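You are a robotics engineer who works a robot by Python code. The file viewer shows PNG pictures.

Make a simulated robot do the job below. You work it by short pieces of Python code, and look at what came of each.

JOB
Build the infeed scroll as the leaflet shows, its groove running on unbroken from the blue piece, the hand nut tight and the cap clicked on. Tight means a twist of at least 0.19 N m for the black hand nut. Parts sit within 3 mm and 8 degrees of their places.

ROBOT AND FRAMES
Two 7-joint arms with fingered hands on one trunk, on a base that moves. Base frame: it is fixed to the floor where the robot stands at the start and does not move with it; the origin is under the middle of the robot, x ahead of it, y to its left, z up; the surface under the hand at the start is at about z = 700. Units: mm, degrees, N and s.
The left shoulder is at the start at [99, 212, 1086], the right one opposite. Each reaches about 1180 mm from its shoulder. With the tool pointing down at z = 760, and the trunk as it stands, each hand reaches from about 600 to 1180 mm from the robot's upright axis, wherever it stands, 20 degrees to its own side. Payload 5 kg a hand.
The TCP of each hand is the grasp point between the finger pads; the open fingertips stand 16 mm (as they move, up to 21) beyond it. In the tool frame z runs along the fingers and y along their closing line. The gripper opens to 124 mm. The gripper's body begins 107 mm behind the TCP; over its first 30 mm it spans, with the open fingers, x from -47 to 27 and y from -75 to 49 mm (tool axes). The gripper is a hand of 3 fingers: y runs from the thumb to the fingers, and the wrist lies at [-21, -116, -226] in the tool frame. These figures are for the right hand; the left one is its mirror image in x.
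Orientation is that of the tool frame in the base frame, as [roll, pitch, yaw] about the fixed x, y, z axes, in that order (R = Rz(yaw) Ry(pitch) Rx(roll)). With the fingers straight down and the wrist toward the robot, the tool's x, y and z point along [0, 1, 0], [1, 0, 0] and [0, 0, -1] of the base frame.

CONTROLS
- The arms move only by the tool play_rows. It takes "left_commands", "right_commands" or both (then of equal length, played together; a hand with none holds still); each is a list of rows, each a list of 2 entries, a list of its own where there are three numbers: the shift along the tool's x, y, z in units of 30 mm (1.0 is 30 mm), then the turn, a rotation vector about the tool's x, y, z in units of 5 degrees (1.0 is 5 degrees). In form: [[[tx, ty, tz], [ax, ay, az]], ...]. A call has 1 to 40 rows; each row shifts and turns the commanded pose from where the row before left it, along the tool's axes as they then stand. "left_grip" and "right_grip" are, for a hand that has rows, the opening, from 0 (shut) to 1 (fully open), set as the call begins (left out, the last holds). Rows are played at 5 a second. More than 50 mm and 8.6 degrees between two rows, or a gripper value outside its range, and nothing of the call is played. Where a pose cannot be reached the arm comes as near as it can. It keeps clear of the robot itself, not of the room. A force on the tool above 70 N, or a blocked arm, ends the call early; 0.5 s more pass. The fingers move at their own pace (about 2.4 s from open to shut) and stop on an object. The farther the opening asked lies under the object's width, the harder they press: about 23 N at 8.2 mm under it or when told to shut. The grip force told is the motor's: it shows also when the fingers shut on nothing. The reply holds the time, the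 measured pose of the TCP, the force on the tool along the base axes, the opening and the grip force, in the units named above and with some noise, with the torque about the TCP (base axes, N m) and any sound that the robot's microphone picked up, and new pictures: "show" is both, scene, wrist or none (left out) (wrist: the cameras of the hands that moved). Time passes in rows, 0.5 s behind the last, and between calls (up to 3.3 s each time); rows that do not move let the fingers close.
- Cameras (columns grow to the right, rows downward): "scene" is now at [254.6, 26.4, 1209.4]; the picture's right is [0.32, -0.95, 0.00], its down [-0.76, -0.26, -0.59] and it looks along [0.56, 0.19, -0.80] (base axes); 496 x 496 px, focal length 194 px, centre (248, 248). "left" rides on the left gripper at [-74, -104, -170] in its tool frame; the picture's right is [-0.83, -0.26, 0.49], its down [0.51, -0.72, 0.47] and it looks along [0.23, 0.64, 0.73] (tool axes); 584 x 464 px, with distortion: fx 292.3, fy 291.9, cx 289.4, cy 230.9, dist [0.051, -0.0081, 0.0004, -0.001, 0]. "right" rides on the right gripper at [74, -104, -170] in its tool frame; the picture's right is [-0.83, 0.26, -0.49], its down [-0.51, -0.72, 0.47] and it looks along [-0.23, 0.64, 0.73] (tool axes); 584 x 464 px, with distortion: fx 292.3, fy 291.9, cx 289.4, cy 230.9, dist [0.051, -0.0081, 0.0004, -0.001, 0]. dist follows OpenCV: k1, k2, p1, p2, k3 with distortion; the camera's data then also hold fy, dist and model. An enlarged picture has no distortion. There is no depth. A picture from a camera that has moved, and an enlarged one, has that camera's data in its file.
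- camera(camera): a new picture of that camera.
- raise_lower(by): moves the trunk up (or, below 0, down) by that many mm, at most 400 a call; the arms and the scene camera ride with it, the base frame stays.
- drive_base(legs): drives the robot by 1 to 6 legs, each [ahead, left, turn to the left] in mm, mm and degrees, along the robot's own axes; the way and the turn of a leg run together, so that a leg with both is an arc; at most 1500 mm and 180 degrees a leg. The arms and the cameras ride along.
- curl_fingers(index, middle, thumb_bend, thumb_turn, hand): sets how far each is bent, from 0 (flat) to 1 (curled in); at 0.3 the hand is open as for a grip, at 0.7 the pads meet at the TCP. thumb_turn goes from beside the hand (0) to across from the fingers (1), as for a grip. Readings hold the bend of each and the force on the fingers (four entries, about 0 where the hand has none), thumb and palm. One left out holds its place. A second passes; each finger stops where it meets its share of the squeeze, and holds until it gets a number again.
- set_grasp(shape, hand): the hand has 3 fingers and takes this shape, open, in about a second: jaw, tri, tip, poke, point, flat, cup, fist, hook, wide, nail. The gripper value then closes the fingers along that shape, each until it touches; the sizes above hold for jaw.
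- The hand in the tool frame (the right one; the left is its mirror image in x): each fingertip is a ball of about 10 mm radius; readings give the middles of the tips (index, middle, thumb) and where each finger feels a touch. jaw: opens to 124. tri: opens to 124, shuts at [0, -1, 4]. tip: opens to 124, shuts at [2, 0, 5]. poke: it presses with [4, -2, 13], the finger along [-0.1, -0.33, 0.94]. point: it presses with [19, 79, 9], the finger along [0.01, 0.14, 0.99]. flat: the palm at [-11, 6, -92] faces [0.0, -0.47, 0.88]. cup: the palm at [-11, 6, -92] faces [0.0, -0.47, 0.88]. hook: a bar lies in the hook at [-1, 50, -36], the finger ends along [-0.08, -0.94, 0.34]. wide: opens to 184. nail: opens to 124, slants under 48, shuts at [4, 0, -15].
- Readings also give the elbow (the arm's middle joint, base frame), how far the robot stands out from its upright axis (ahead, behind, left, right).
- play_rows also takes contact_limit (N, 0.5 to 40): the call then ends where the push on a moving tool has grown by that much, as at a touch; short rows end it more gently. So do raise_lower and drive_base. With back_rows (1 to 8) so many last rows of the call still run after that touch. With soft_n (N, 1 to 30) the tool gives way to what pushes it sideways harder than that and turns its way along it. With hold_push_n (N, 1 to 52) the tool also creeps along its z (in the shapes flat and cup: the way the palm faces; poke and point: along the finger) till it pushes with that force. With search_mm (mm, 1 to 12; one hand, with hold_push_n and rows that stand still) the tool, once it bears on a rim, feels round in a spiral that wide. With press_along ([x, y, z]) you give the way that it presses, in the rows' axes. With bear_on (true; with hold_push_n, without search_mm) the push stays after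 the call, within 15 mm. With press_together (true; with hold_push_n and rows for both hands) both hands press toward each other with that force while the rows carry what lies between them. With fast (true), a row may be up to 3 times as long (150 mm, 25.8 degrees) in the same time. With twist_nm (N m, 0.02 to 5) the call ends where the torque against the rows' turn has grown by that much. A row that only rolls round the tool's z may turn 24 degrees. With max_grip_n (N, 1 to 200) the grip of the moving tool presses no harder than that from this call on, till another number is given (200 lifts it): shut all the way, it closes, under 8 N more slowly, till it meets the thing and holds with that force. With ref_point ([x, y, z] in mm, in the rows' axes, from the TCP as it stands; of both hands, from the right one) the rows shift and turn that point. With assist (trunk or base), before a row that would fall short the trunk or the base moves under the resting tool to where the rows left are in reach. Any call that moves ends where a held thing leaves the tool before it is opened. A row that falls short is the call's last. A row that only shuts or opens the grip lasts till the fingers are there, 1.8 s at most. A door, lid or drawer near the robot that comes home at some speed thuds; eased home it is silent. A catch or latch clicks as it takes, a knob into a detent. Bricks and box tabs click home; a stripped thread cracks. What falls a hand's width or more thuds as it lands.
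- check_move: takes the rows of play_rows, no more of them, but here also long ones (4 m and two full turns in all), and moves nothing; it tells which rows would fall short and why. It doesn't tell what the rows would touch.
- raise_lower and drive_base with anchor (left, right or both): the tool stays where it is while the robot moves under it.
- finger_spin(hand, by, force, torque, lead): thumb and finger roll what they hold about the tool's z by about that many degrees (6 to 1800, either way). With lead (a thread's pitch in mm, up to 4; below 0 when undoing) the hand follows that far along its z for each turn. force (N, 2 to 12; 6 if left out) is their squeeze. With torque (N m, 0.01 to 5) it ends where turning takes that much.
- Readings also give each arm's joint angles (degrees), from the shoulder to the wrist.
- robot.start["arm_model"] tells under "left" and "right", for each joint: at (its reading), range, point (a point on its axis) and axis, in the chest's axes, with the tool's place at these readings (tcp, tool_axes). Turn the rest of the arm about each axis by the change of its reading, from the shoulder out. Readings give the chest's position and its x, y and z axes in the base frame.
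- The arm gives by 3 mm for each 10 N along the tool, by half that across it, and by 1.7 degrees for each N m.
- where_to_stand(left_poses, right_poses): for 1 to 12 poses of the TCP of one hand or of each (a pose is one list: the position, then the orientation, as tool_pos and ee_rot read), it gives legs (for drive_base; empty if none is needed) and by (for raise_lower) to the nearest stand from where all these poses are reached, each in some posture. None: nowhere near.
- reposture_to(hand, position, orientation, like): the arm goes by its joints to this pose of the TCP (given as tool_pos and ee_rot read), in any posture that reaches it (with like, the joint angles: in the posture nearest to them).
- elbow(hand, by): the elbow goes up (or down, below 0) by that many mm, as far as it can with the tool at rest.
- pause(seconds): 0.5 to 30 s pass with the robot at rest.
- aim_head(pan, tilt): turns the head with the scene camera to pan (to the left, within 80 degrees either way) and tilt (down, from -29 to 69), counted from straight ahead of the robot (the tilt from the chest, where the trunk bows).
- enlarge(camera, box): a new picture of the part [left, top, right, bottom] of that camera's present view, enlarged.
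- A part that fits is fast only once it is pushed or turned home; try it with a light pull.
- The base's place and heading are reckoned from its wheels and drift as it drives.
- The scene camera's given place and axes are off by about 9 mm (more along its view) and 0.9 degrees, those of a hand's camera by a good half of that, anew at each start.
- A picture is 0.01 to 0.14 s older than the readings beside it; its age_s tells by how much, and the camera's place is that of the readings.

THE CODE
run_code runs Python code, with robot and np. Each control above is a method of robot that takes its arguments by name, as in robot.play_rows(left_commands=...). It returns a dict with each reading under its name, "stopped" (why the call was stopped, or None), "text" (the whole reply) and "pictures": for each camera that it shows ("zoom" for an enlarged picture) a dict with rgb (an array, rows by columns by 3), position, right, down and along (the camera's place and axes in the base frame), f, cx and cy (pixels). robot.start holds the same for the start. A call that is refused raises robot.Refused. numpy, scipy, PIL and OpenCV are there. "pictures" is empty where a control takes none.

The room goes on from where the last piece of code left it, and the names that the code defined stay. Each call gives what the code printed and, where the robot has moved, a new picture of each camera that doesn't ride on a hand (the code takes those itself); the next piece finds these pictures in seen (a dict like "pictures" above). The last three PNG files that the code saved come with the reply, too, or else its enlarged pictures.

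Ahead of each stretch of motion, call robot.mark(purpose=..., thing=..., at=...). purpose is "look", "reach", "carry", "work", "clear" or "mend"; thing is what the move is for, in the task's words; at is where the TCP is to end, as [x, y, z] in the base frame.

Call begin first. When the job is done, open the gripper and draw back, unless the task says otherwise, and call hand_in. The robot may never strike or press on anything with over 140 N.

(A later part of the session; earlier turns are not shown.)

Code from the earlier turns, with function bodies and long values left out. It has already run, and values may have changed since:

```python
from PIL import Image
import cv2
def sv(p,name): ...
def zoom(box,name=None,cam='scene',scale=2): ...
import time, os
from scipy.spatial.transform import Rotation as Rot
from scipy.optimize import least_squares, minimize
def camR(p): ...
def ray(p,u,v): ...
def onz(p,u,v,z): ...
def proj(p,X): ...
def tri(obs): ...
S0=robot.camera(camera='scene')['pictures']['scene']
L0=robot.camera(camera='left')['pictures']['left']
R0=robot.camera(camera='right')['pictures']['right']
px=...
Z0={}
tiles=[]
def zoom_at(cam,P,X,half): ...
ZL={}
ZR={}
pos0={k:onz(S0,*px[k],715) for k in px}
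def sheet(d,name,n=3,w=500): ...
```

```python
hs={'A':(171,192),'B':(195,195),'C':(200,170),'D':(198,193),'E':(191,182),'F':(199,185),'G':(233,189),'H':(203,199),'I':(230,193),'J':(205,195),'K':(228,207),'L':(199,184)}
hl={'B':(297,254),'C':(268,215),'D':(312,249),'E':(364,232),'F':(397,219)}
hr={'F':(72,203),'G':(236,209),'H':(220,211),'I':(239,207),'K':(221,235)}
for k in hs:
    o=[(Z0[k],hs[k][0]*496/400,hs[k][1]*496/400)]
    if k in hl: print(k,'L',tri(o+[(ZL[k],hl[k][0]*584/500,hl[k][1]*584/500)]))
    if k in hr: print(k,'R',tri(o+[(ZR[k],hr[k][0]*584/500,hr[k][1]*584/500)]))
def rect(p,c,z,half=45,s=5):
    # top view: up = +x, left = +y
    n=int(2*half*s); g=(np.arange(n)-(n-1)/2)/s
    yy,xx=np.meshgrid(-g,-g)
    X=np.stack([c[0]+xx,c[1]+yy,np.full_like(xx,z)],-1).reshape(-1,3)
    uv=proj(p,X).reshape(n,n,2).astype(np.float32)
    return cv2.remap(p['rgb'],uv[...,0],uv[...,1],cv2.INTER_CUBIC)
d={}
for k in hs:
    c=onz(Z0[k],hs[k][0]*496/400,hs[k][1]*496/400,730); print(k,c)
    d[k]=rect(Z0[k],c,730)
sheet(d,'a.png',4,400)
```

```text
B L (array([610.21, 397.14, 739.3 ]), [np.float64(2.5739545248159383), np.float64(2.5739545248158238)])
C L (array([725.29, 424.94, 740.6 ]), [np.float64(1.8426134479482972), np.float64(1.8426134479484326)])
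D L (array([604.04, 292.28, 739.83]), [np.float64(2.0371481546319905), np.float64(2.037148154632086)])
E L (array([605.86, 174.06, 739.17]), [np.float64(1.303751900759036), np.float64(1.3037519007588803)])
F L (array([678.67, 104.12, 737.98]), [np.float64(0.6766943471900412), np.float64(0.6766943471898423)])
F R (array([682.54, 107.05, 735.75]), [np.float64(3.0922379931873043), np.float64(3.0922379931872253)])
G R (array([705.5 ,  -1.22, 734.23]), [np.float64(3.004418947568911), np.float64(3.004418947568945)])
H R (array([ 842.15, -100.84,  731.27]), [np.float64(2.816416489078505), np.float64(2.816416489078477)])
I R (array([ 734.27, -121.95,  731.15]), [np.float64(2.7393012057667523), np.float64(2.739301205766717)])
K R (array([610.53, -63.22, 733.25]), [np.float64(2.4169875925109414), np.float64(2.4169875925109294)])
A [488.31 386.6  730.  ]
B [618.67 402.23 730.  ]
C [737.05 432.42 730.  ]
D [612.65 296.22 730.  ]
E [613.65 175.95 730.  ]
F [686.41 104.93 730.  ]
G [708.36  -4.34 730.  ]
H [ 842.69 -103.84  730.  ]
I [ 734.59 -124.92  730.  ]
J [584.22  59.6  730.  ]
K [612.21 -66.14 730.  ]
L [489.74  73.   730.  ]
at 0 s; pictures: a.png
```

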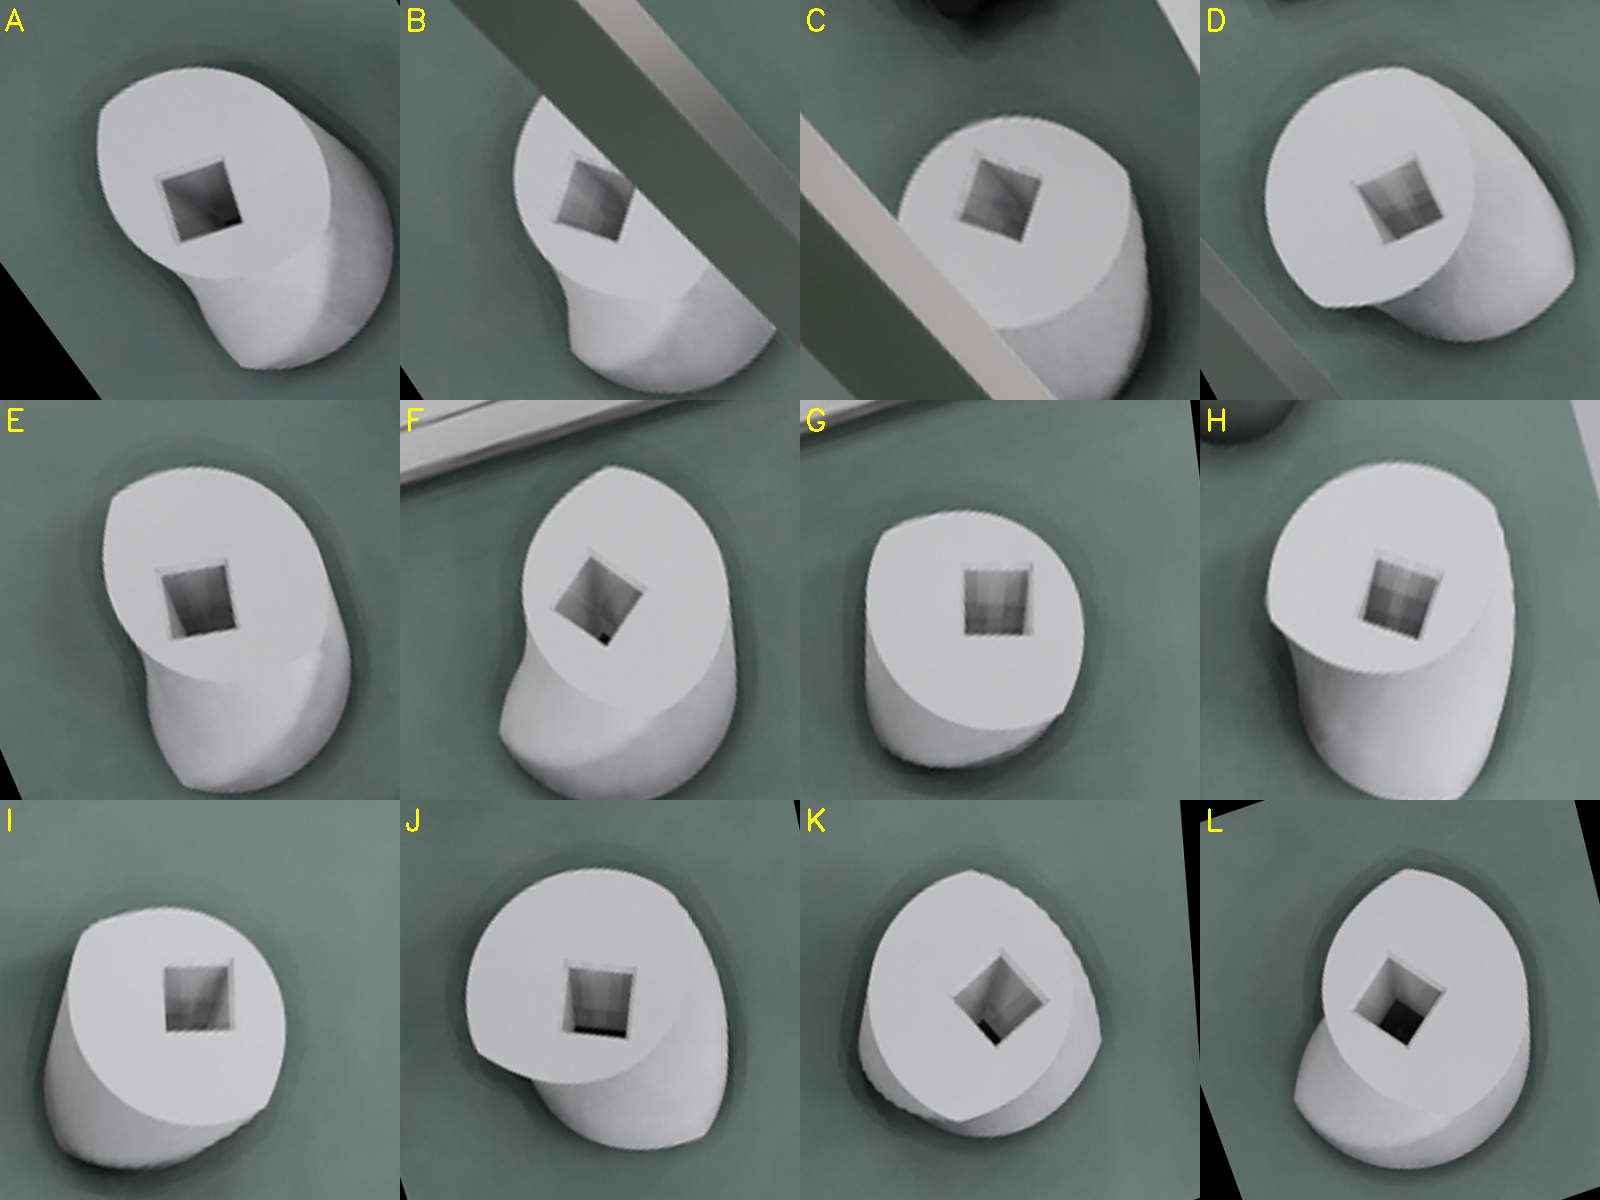

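```python
from scipy.ndimage import map_coordinates, gaussian_filter
SH=dict(R=30.,rmin=16.5,al=75.,h=30.,tw=90.,a=7.3,k=0.3)
def rprof(th,sh=SH):
    # th: angle from lobe middle (rad)
    t=np.abs((th+np.pi)%(2*np.pi)-np.pi); g=(np.pi-t)/(np.pi-np.radians(sh['al']))  # 0 at groove bottom,1 at the edge
    g=np.clip(g,0,1); k=sh['k']
    return sh['rmin']+(sh['R']-sh['rmin'])*((1-k)*g**2+k*g**4)
def rays(p,uv):
    uv=np.asarray(uv,float)
    if p.get('dist') is not None:
        K=np.array([[p['f'],0,p['cx']],[0,p['fy'],p['cy']],[0,0,1]])
        xy=cv2.undistortPoints(uv.reshape(-1,1,2),K,np.array(p['dist']))[:,0]
    else: xy=(uv-[p['cx'],p['cy']])/[p['f'],p.get('fy',p['f'])]
    d=np.c_[xy,np.ones(len(xy))]@camR(p).T
    return d/np.linalg.norm(d,axis=1)[:,None]
# piece frame: origin at the middle of the top face, x along the top lobe, z up
def pose_up(x,y,z,yaw):
    T=np.eye(4);T[:3,:3]=Rot.from_euler('z',yaw,degrees=True).as_matrix();T[:3,3]=[x,y,z];return T
def tf(T,X): return X@T[:3,:3].T+T[:3,3]
def seg_slices(sh=SH,n=25,m=180):
    th=np.linspace(-np.pi,np.pi,m,endpoint=False); r=rprof(th,sh); out=[]
    for s in np.linspace(0,1,n):
        a=th-np.radians(sh['tw'])*s
        out.append(np.c_[r*np.cos(a),r*np.sin(a),np.full(m,-s*sh['h'])])
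    return out
def hole_pts(a,n=12,z=0,trim=0.75):
    t=np.linspace(-a*trim,a*trim,n); P=[];N=[]
    for i in range(4):
        an=np.pi/4+i*np.pi/2; e=np.array([np.cos(an),np.sin(an),0]); f=np.array([-e[1],e[0],0])
        P.append(a*e+t[:,None]*f+[0,0,z]); N.append(np.tile(e,(n,1)))
    return np.vstack(P),np.vstack(N)
def sil_mask(p,T,sh=SH):
    m=np.zeros(p['rgb'].shape[:2],np.uint8)
    for s in seg_slices(sh,40):
        cv2.fillPoly(m,[np.round(proj(p,tf(T,s))*16).astype(np.int32)],255,shift=4)
    return m
def sil_pts(p,T,sh=SH,step=5):
    m=sil_mask(p,T,sh); cs,_=cv2.findContours(m,cv2.RETR_EXTERNAL,cv2.CHAIN_APPROX_NONE)
    if not cs: return np.zeros((0,2)),np.zeros((0,2))
    c=max(cs,key=len)[:,0].astype(float)
    t=np.roll(c,-4,0)-np.roll(c,4,0); n=np.c_[t[:,1],-t[:,0]]; n/=np.linalg.norm(n,axis=1)[:,None]+1e-9
    if np.mean(np.sum(n*(c-c.mean(0)),1))<0: n=-n
    H,W=m.shape; ok=(c[:,0]>3)&(c[:,0]<W-4)&(c[:,1]>3)&(c[:,1]<H-4)
    return c[ok][::step],n[ok][::step]
def gray(p):
    if 'g' not in p: p['g']=gaussian_filter(p['rgb'].astype(float).mean(2),0.8)
    return p['g']
def edge_search(g,P,N,w,sign=-1,thr=6):
    s=np.arange(-w,w+.01,0.5); Q=P[:,None]+s[None,:,None]*N[:,None]
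    v=map_coordinates(g,[Q[...,1],Q[...,0]],order=1,mode='nearest')
    d=np.gradient(v,0.5,axis=1); d=np.abs(d) if sign==0 else d*sign
    i=np.clip(d.argmax(1),1,len(s)-2); r=np.arange(len(P))
    a,b,c=d[r,i-1],d[r,i],d[r,i+1]; den=a-2*b+c; off=np.clip(np.where(den<-1e-9,0.5*(a-c)/np.minimum(den,-1e-9),0),-1,1)
    return P+(s[i]+off*0.5)[:,None]*N,(b>thr)&(d.argmax(1)==i)
def sil_res(p,T,uv,sh=SH):
    Ti=np.linalg.inv(T); o=tf(Ti,np.array(p['position'])); d=rays(p,uv)@Ti[:3,:3].T
    s=np.linspace(0,1,61); z=-s*sh['h']
    t=(z[None]-o[2])/d[:,2:3]; x=o[0]+t*d[:,0:1]; y=o[1]+t*d[:,1:2]
    return (np.hypot(x,y)-rprof(np.arctan2(y,x)+np.radians(sh['tw'])*s[None],sh)).min(1)
def plane_pts(p,T,uv,z=0):
    Ti=np.linalg.inv(T); o=tf(Ti,np.array(p['position'])); d=rays(p,uv)@Ti[:3,:3].T
    return o+d*((z-o[2])/d[:,2:3])
def draw_seg(p,T,sh=SH,pts=None):
    im=p['rgb'].copy()
    c,_=sil_pts(p,T,sh,1)
    for q in c: im[int(q[1]),int(q[0])]=(255,0,0)
    cv2.polylines(im,[np.round(proj(p,tf(T,seg_slices(sh,2)[0]))*16).astype(np.int32)],True,(0,0,255),1,cv2.LINE_AA,4)
    a=sh['a']*2**.5; sq=np.array([[a,0,0],[0,a,0],[-a,0,0],[0,-a,0]])
    cv2.polylines(im,[np.round(proj(p,tf(T,sq))*16).astype(np.int32)],True,(0,255,0),1,cv2.LINE_AA,4)
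    if pts is not None:
        for q in pts: cv2.circle(im,(int(round(q[0])),int(round(q[1]))),1,(255,255,0),-1)
    return im
# lobe directions read from the rectified views (deg, 0 = +x)
yaw0={'A':-28,'B':-62,'C':207,'D':68,'E':-35,'F':-78,'G':135,'H':30,'I':135,'J':42,'K':85,'L':-78}
c0={k:onz(Z0[k],hs[k][0]*496/400,hs[k][1]*496/400,730) for k in hs}
sheet({k:draw_seg(Z0[k],pose_up(*c0[k],yaw0[k])) for k in hs},'a.png',4,400)
```

```text
at 0 s; pictures: a.png
```

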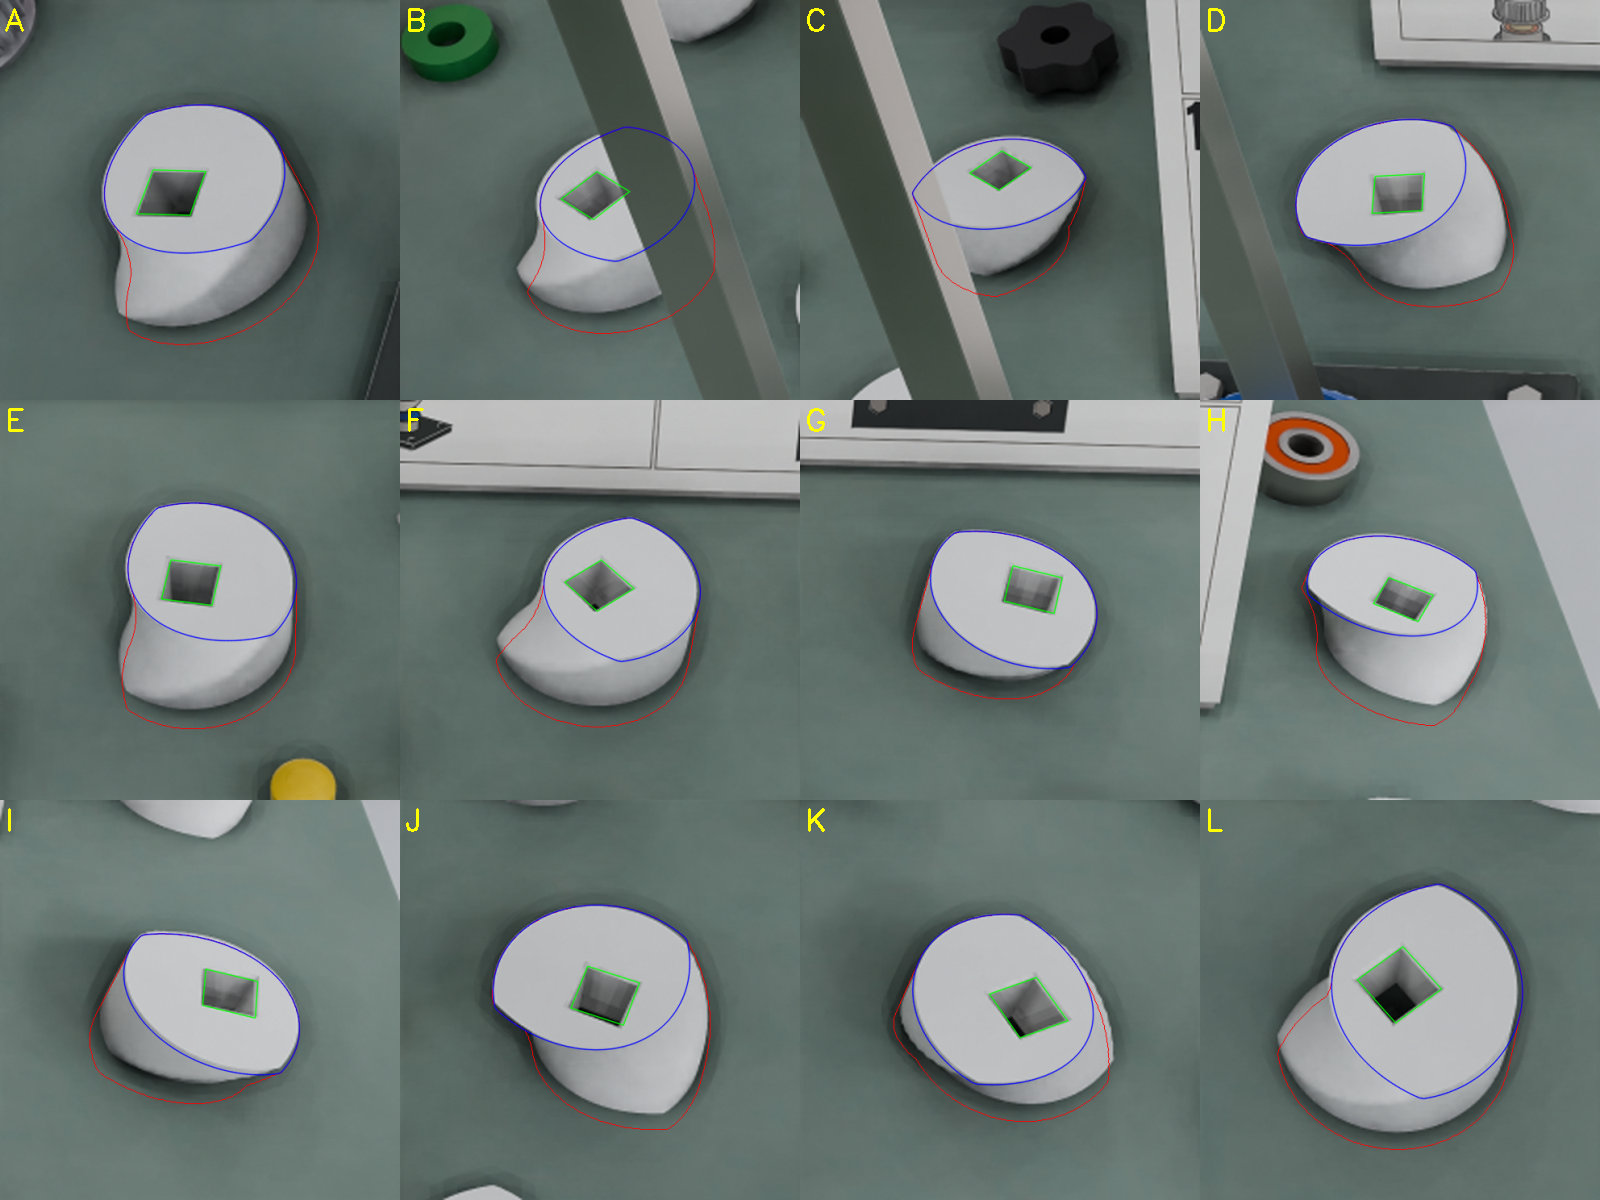

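```python
CAL={'scene':np.zeros(6),'left':np.zeros(6),'right':np.zeros(6)}  # rotvec deg, shift mm in camera axes
def cor(p,c):
    q=dict(p); Rm=camR(p); R2=Rm@Rot.from_rotvec(np.radians(c[:3])).as_matrix()
    q['position']=np.array(p['position'])+Rm@c[3:6]; q['right'],q['down'],q['along']=R2.T
    return q
SH['h']=23.
views=[('scene',k,Z0[k]) for k in Z0]+[('left',k,ZL[k]) for k in ZL if ZL[k] is not None]+[('right',k,ZR[k]) for k in ZR if ZR[k] is not None]
for _,_,p in views: gray(p)
keys=list(px)
PO={k:np.array([c0[k][0],c0[k][1],yaw0[k]]) for k in keys}; ZT=730.
# first align the hand cameras on the hole centres
def f0(x):
    r=[]
    cal={'scene':x[0:6],'left':x[6:12],'right':x[12:18]}; z=x[18]
    for k in keys:
        a=onz(cor(Z0[k],cal['scene']),hs[k][0]*496/400,hs[k][1]*496/400,z)
        if k in hl: r+=list((a-onz(cor(ZL[k],cal['left']),hl[k][0]*584/500,hl[k][1]*584/500,z))[:2]/0.4)
        if k in hr: r+=list((a-onz(cor(ZR[k],cal['right']),hr[k][0]*584/500,hr[k][1]*584/500,z))[:2]/0.4)
    return np.r_[r,x[:18]/PRI]
PRI=np.r_[[.52]*3,4,4,7,[.3]*3,2.3,2.3,4,[.3]*3,2.3,2.3,4]
s=least_squares(f0,np.r_[np.zeros(18),730]); print(s.x,s.fun)
CAL={'scene':s.x[0:6],'left':s.x[6:12],'right':s.x[12:18]}; ZT=s.x[18]
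for k in keys: PO[k][:2]=onz(cor(Z0[k],CAL['scene']),hs[k][0]*496/400,hs[k][1]*496/400,ZT)[:2]
shk=['R','rmin','al','h','tw','k']
def white(p):
    if 'w' not in p: p['w']=gaussian_filter(p['rgb'][...,0].astype(float),0.8)
    return p['w']
for _,_,p in views: white(p)
for it,w in enumerate((12,6,4)):
    obs=[]
    for c,k,p in views:
        q=cor(p,CAL[c]); T=pose_up(PO[k][0],PO[k][1],ZT,PO[k][2])
        P,N=sil_pts(q,T,SH,10); E,ok=edge_search(p['w'],P,N,w,-1,8)
        obs.append(E[ok])
    def f(x):
        cal={'scene':x[0:6],'left':x[6:12],'right':x[12:18]}; z=x[18]; sh=dict(SH,**dict(zip(shk,x[19:25]))); r=[]
        for (c,k,p),E in zip(views,obs):
            i=25+3*keys.index(k); r.append(sil_res(cor(p,cal[c]),pose_up(x[i],x[i+1],z,x[i+2]),E,sh)/0.3)
        r=np.concatenate(r); r=r/np.sqrt(1+(r/1.0)**2)**0.9
        return np.r_[r,x[:18]/PRI]
    x0=np.r_[CAL['scene'],CAL['left'],CAL['right'],ZT,[SH[k] for k in shk],np.concatenate([PO[k] for k in keys])]
    s=least_squares(f,x0,max_nfev=12,x_scale='jac'); x=s.x
    CAL={'scene':x[0:6],'left':x[6:12],'right':x[12:18]}; ZT=x[18]; SH.update(dict(zip(shk,x[19:25])))
    for j,k in enumerate(keys): PO[k]=x[25+3*j:28+3*j].copy()
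    print(it,np.median(np.abs(s.fun))*.3,ZT,SH)
print(CAL);print(PO)
sheet({c[0]+k:draw_seg(cor(p,CAL[c]),pose_up(PO[k][0],PO[k][1],ZT,PO[k][2]),SH) for c,k,p in views[:12]},'a.png',4,400)
sheet({c[0]+k:draw_seg(cor(p,CAL[c]),pose_up(PO[k][0],PO[k][1],ZT,PO[k][2]),SH) for c,k,p in views[12:]},'b.png',4,400)
```

```text
[ -0.41   0.29  -0.41  -4.75  -4.21  -4.34   0.06  -0.2   -0.13   0.68   0.49   2.93  -0.16   0.14  -0.16   1.32   1.08   0.29 735.49] [-0.42 -2.25  0.05  1.6   1.13  0.6   0.07  0.48 -0.82 -0.44 -0.15  0.26  0.59 -0.51 -0.02  0.68 -0.52 -0.73  0.07  0.17 -0.78  0.56 -0.79 -1.19 -1.05 -0.62
  0.21 -0.68 -0.45  0.3   0.21  0.73 -0.54  0.46 -0.54  0.57  0.47  0.07]
0 0.04270405183494452 731.768108332428 {'R': np.float64(29.447749968865306), 'rmin': np.float64(16.726171575286468), 'al': np.float64(73.95838068778676), 'h': np.float64(21.64879946366998), 'tw': np.float64(90.88672306572514), 'a': 7.3, 'k': np.float64(0.23571332978658435)}
1 0.04198667059841629 732.0210379762804 {'R': np.float64(29.432427612139005), 'rmin': np.float64(16.72903703374383), 'al': np.float64(74.04805430344541), 'h': np.float64(21.643652214700563), 'tw': np.float64(90.75768089894336), 'a': 7.3, 'k': np.float64(0.2361480487856631)}
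2 0.043498722131652276 731.7273214789973 {'R': np.float64(29.44646843109129), 'rmin': np.float64(16.740104165847594), 'al': np.float64(74.01332877192425), 'h': np.float64(21.666823847367226), 'tw': np.float64(90.7916963582308), 'a': 7.3, 'k': np.float64(0.23205920599619878)}
{'scene': array([-0.47,  0.2 , -0.36, -5.06, -2.54, -4.89]), 'left': array([-0.11, -0.36,  0.11,  1.26, -0.85,  2.75]), 'right': array([-0.15,  0.22, -0.31,  0.16,  0.67, -0.9 ])}
{'A': array([481.84, 387.25, -26.63]), 'B': array([611.68, 403.6 , -62.76]), 'C': array([729.02, 432.46, 206.21]), 'D': array([606.3 , 297.72,  71.03]), 'E': array([608.58, 177.94, -34.06]), 'F': array([682.21, 107.07, -79.05]), 'G': array([704.98,  -2.19, 135.99]), 'H': array([ 841.15, -101.96,   27.31]), 'I': array([ 733.47, -123.62,  137.13]), 'J': array([580.08,  61.58,  39.74]), 'K': array([609.69, -65.08,  87.68]), 'L': array([485.51,  74.69, -77.71])}
at 0 s; pictures: a.png, b.png
```

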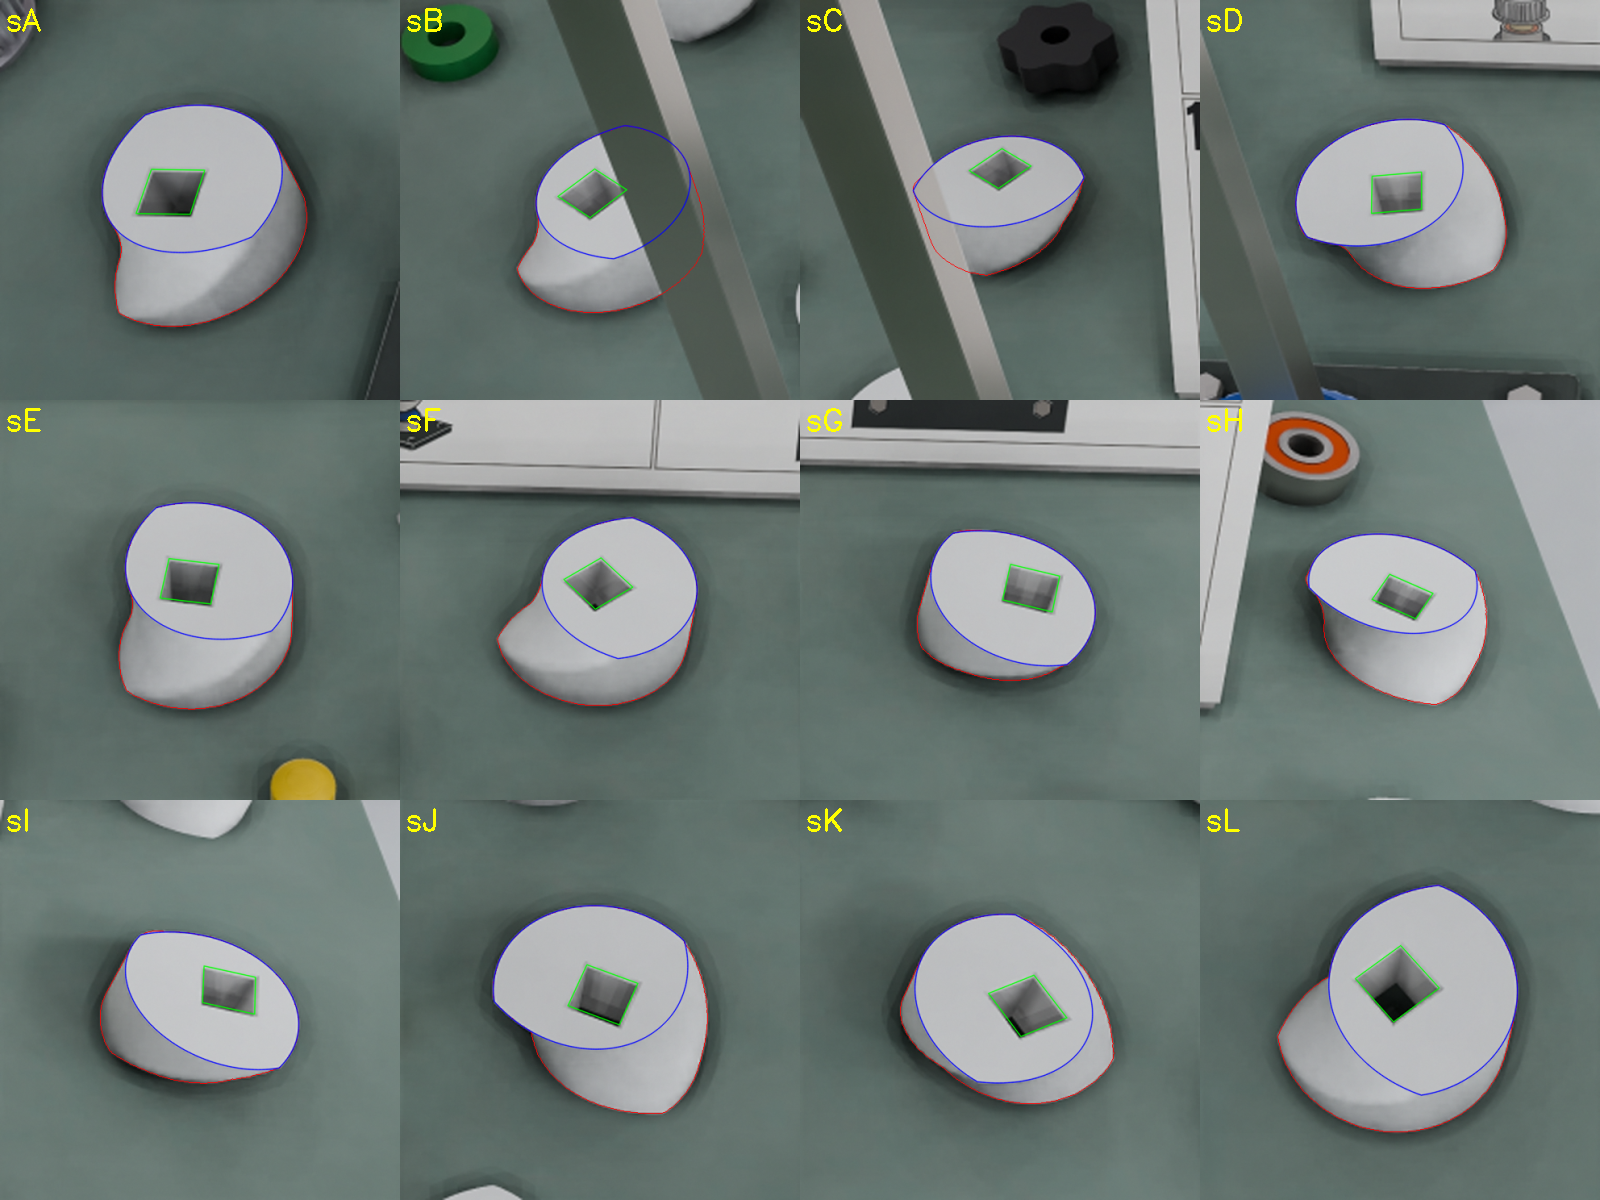

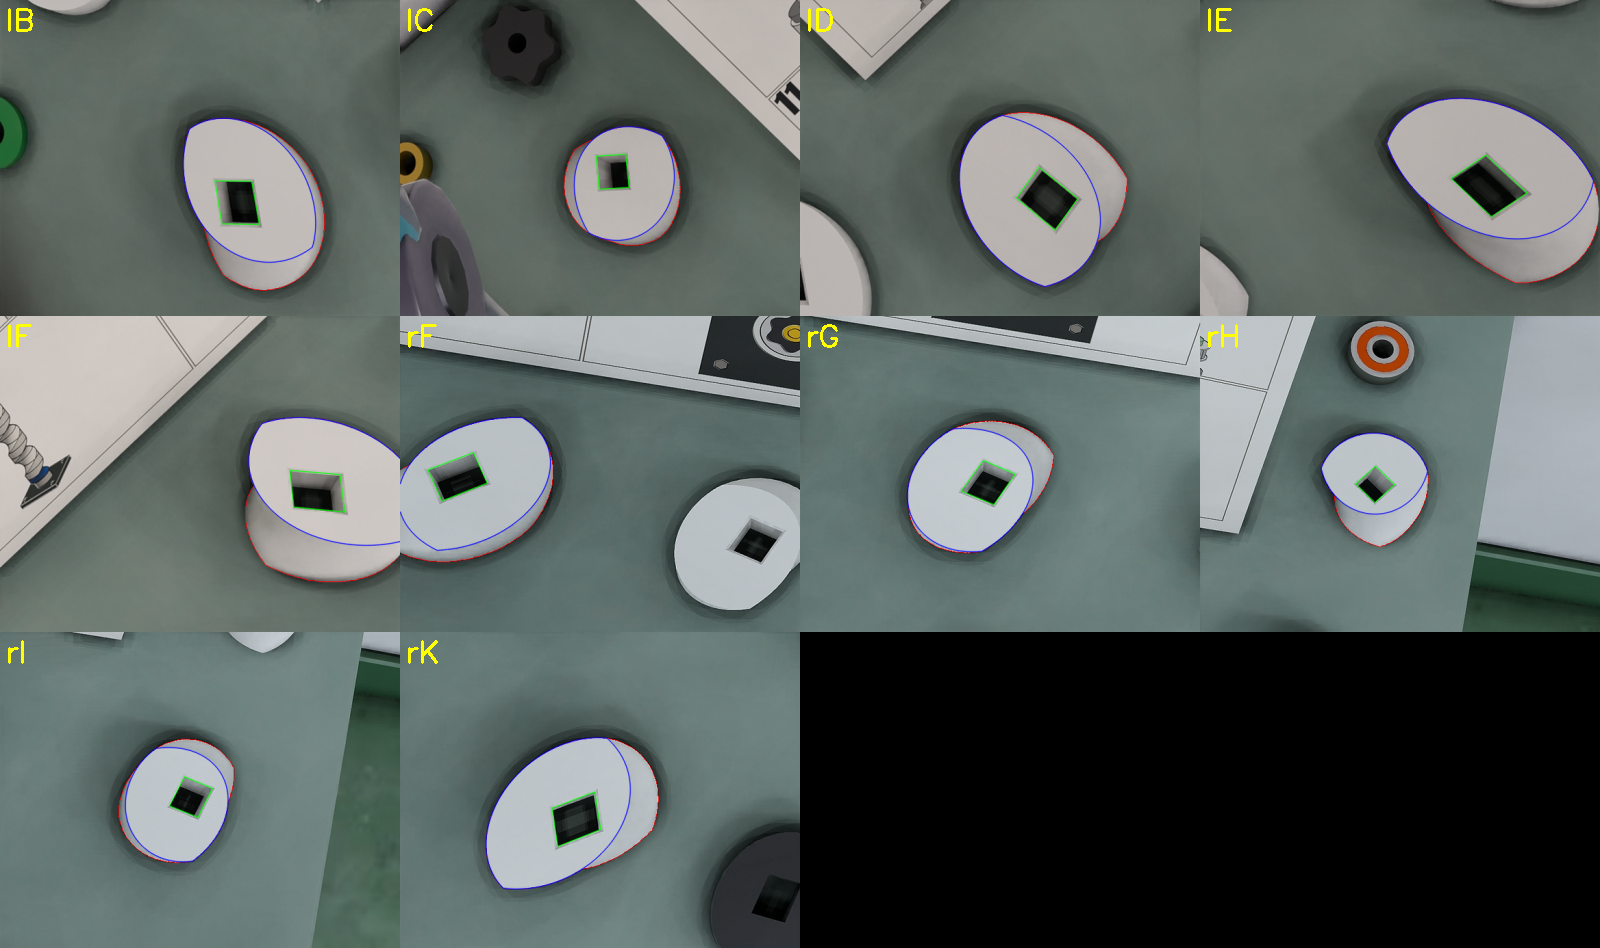

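```python
ZS={}
for n,b in {'top':[130,100,170,140],'mid':[138,130,178,170],'sq':[146,152,186,192],'blue':[178,236,218,276],'plate':[170,235,230,295]}.items():
    ZS[n]=zoom(b)
sheet(ZS,'a.png',3,496)
ZP={}
for n,(u,v) in {'disc':(346,272),'bear':(328,199),'pul':(139,236),'green':(166,208),'nut':(193,187),'cap':(250,259)}.items():
    ZP[n]=zoom([u-14,v-14,u+14,v+14])
sheet(ZP,'b.png',3,496)
ZH={}
ZH['brass']=zoom([281,337,331,377],cam='left'); ZH['nut']=zoom([310,307,360,347],cam='left');ZH['green']=zoom([318,389,368,429],cam='left')
ZH['bear']=zoom([161,235,211,275],cam='right');ZH['disc']=zoom([109,398,172,448],cam='right'); ZH['plate']=zoom([490,390,584,464],cam='left')
sheet(ZH,'c.png',3,584)
```

```text
at 0 s; pictures: a.png, b.png, c.png
```

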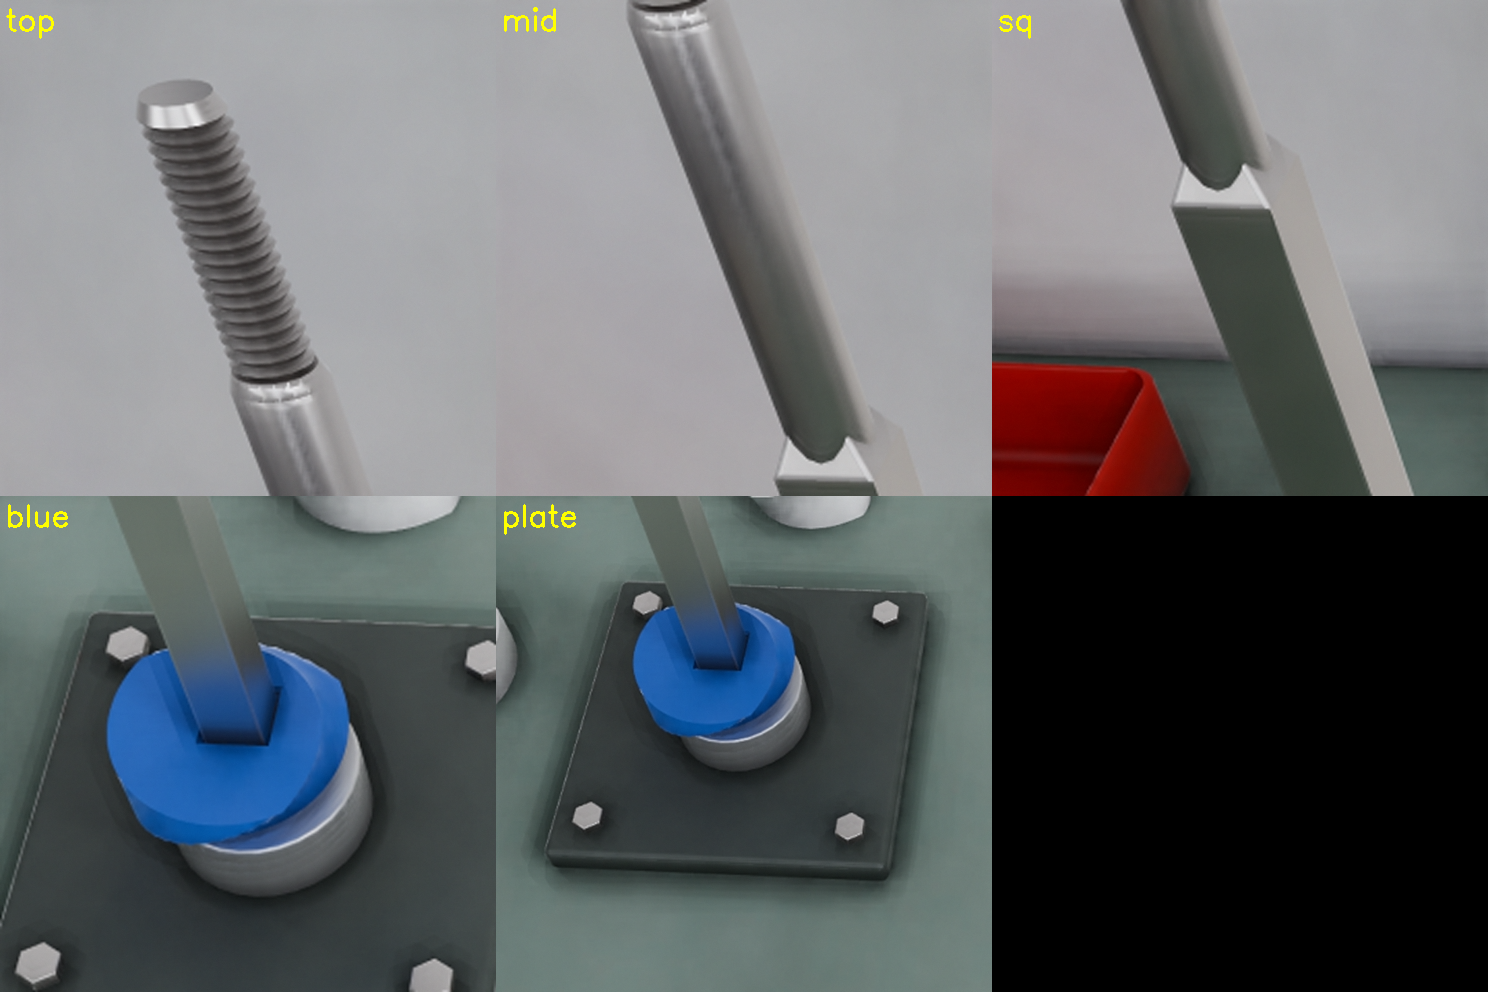

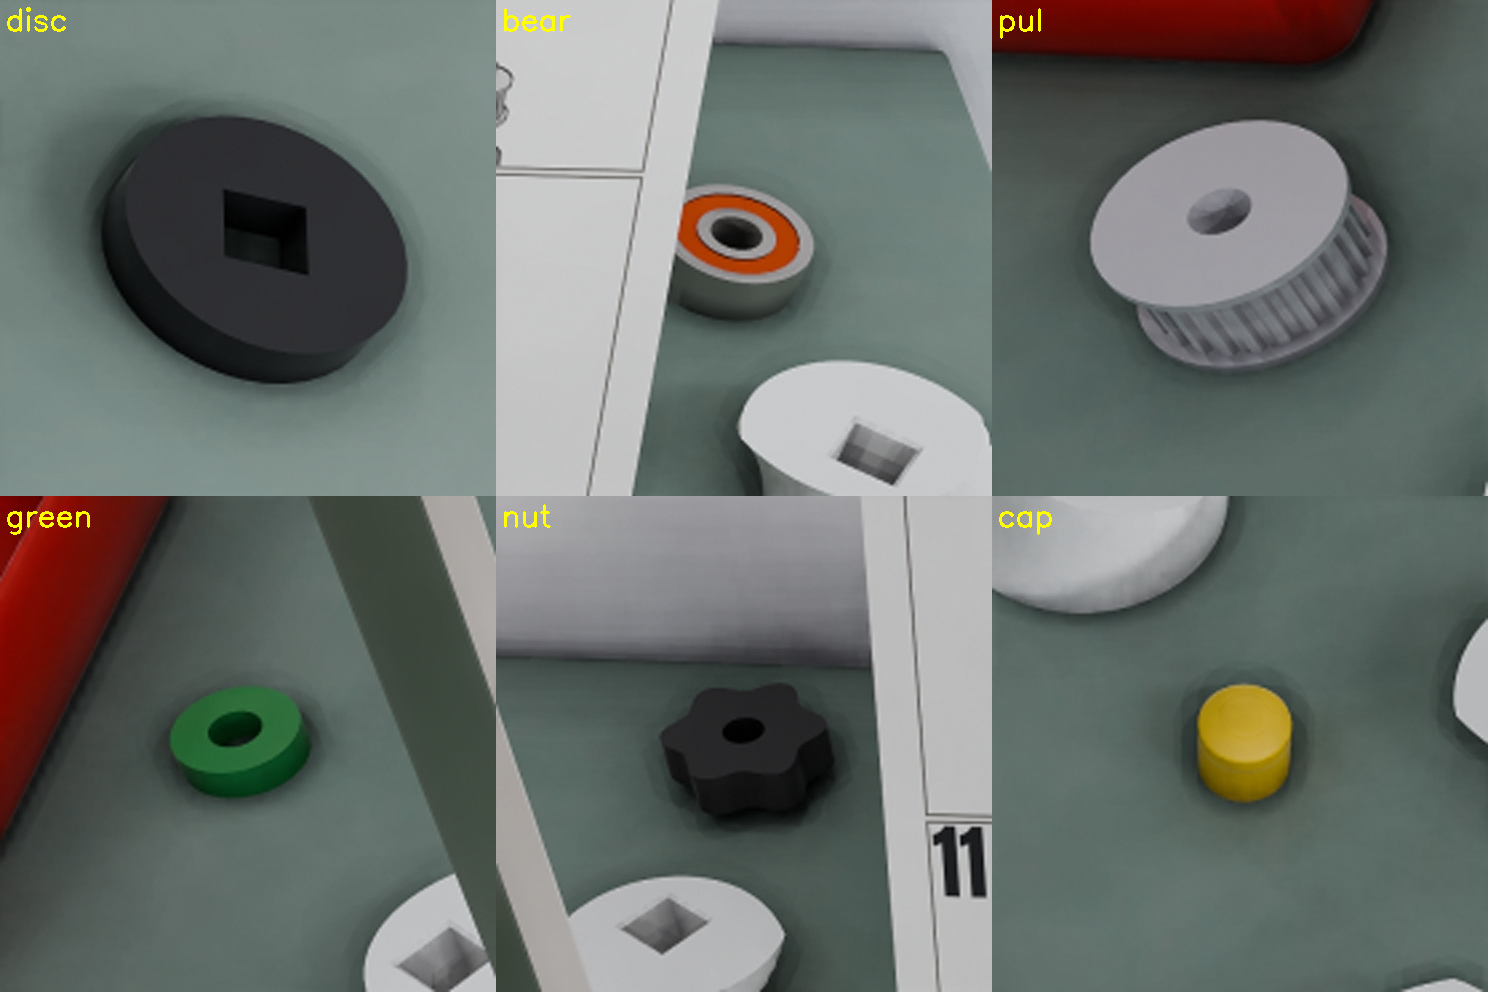

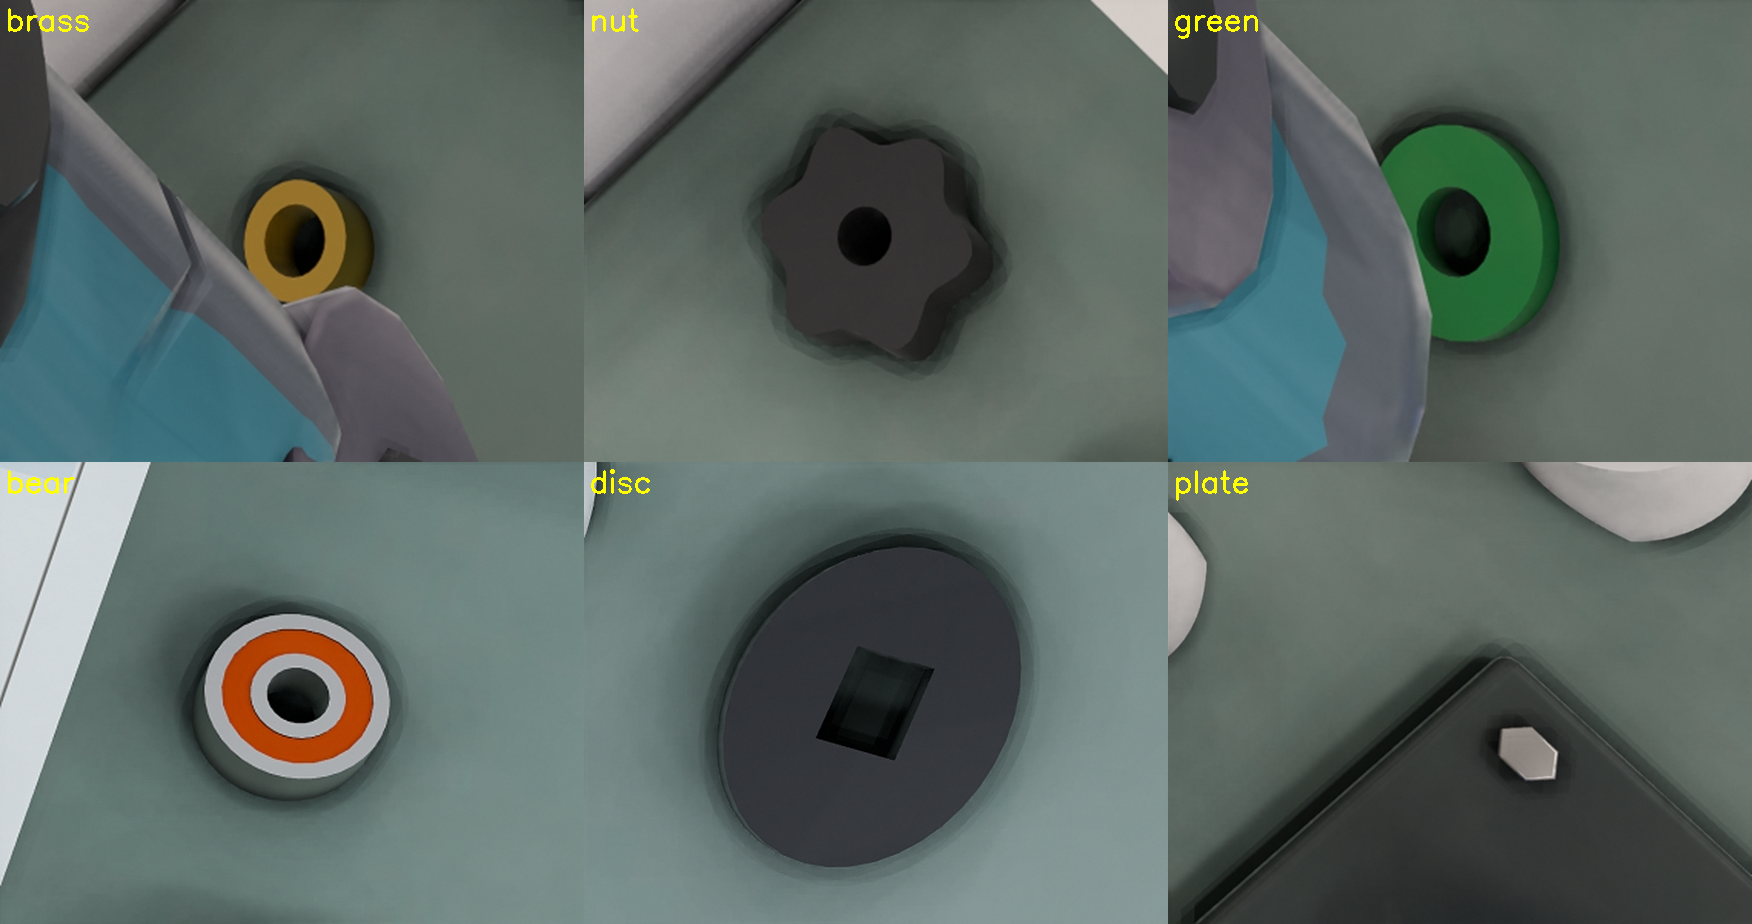

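```python
cs=lambda p:cor(p,CAL['scene']); cl=lambda p:cor(p,CAL['left']); cr=lambda p:cor(p,CAL['right'])
TZ=ZT-SH['h']; print('table',TZ)
X,e=tri([(cs(ZS['plate']),886-496,611-496),(cl(ZH['plate']),1528-1168,753-462)]);print('bolt',X,e)
B=np.array([onz(cs(ZS['plate']),u-496,v-496,X[2]) for u,v in [(647,603),(886,611),(587,816),(849,826)]]);print(B,B.mean(0))
print('yaw',np.degrees(np.arctan2(*(B[0]-B[2]+B[1]-B[3])[[1,0]])),np.degrees(np.arctan2(*(B[0]-B[1]+B[2]-B[3])[[1,0]]))-90)
SC=B.mean(0)[:2]
def on_axis(p,u,v,c=None):
    c=SC if c is None else c
    d=ray(p,u,v);o=p['position'];t=((c-o[:2])@d[:2])/(d[:2]@d[:2]);X=o+t*d;return X,np.cross(np.r_[d[:2]/np.linalg.norm(d[:2]),0],np.r_[X[:2]-c,0])[2]
print('top',on_axis(cs(ZS['top']),180,92))
print('thread end',on_axis(cs(ZS['top']),275,366))
print('sq shoulder',on_axis(cs(ZS['sq']),(1172+1302)/2-992+0,(207+155)/2))
print('blue top',on_axis(cs(ZS['blue']),(196+281)/2,(742+686)/2-496))
for n,o in {'nut':[(cs(ZP['nut']),743-496,730-496),(cl(ZH['nut']),864-584,236)],'green':[(cs(ZP['green']),235,729-496),(cl(ZH['green']),1453-1168,232)],'bear':[(cs(ZP['bear']),737-496,233),(cr(ZH['bear']),298,695-462)],'disc':[(cs(ZP['disc']),265,231),(cr(ZH['disc']),875-584,703-462)]}.items(): print(n,tri(o))
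print('brass',onz(cl(ZH['brass']),295,241,TZ+12))
print('pul',onz(cs(ZP['pul']),1219-992,211,TZ+20))
print('cap',onz(cs(ZP['cap']),1245-992,720-496,TZ+16))
for n,(u,v) in {'leaf bl':(203,219),'leaf br':(320,221),'tab nl':(0,321),'tab nr':(397,337),'tab fr':(341,186),'tab fl':(99,179),'tray nr':(143,224),'tray nl':(108,223)}.items(): print(n,onz(cs(S0),u,v,TZ))
print('leaf tl',tri([(cs(S0),197,121),(cl(L0),312.5,267)]),'tr',tri([(cs(S0),336,124),(cl(L0),530,56),(cr(R0),195,174)]))
print('tray fr',onz(cs(S0),161,181,TZ+35),'tray nr',onz(cs(S0),141,216,TZ+35))
```

```text
table 710.06049763163
bolt [553.69 233.36 725.6 ] [np.float64(0.11140599894382609), np.float64(0.11140599894385546)]
[[527.34 319.47 725.6 ]
 [553.76 233.28 725.6 ]
 [440.63 293.88 725.6 ]
 [466.83 207.57 725.6 ]] [497.14 263.55 725.6 ]
yaw 16.457366716740648 16.963272788686822
top (array([ 497.38,  263.29, 1113.3 ]), np.float64(-0.35551446279632026))
thread end (array([ 497.07,  263.62, 1085.76]), np.float64(0.0967790279735582))
sq shoulder (array([ 497.19,  263.5 , 1027.08]), np.float64(-0.07067174454167355))
blue top (array([497.03, 263.66, 763.5 ]), np.float64(0.15315398751336073))
nut (array([806.67, 455.43, 725.69]), [np.float64(0.0949194143342508), np.float64(0.09491941433424769)])
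green (array([669.45, 498.4 , 718.01]), [np.float64(0.08230082960713059), np.float64(0.0823008296070617)])
bear (array([919.82, -67.28, 721.88]), [np.float64(0.09460910605557661), np.float64(0.09460910605559494)])
disc (array([ 608.98, -152.92,  722.09]), [np.float64(0.006920190238635577), np.float64(0.006920190238595411)])
brass [776.95 537.23 722.06]
pul [521.02 499.77 730.06]
cap [557.45 126.04 726.06]
leaf bl [667.51 342.8  710.06]
leaf br [798.35 -56.51 710.06]
tab nl [179.76 659.62 710.06]
tab nr [ 467.67 -279.9   710.06]
tab fr [1033.83 -115.46  710.06]
tab fl [732.93 871.65 710.06]
tray nr [575.38 530.04 710.06]
tray nl [538.48 648.71 710.06]
leaf tl (array([805.94, 381.44, 970.9 ]), [np.float64(1.1856361067560865), np.float64(1.1856361067560712)]) tr (array([931.02,  -9.62, 969.98]), [np.float64(1.243397938748571), np.float64(0.5851838338064638), np.float64(0.726805897905469)])
tray fr [771.32 573.48 745.06] tray nr [581.54 524.75 745.06]
at 0 s; pictures: none, as the robot has not moved
```

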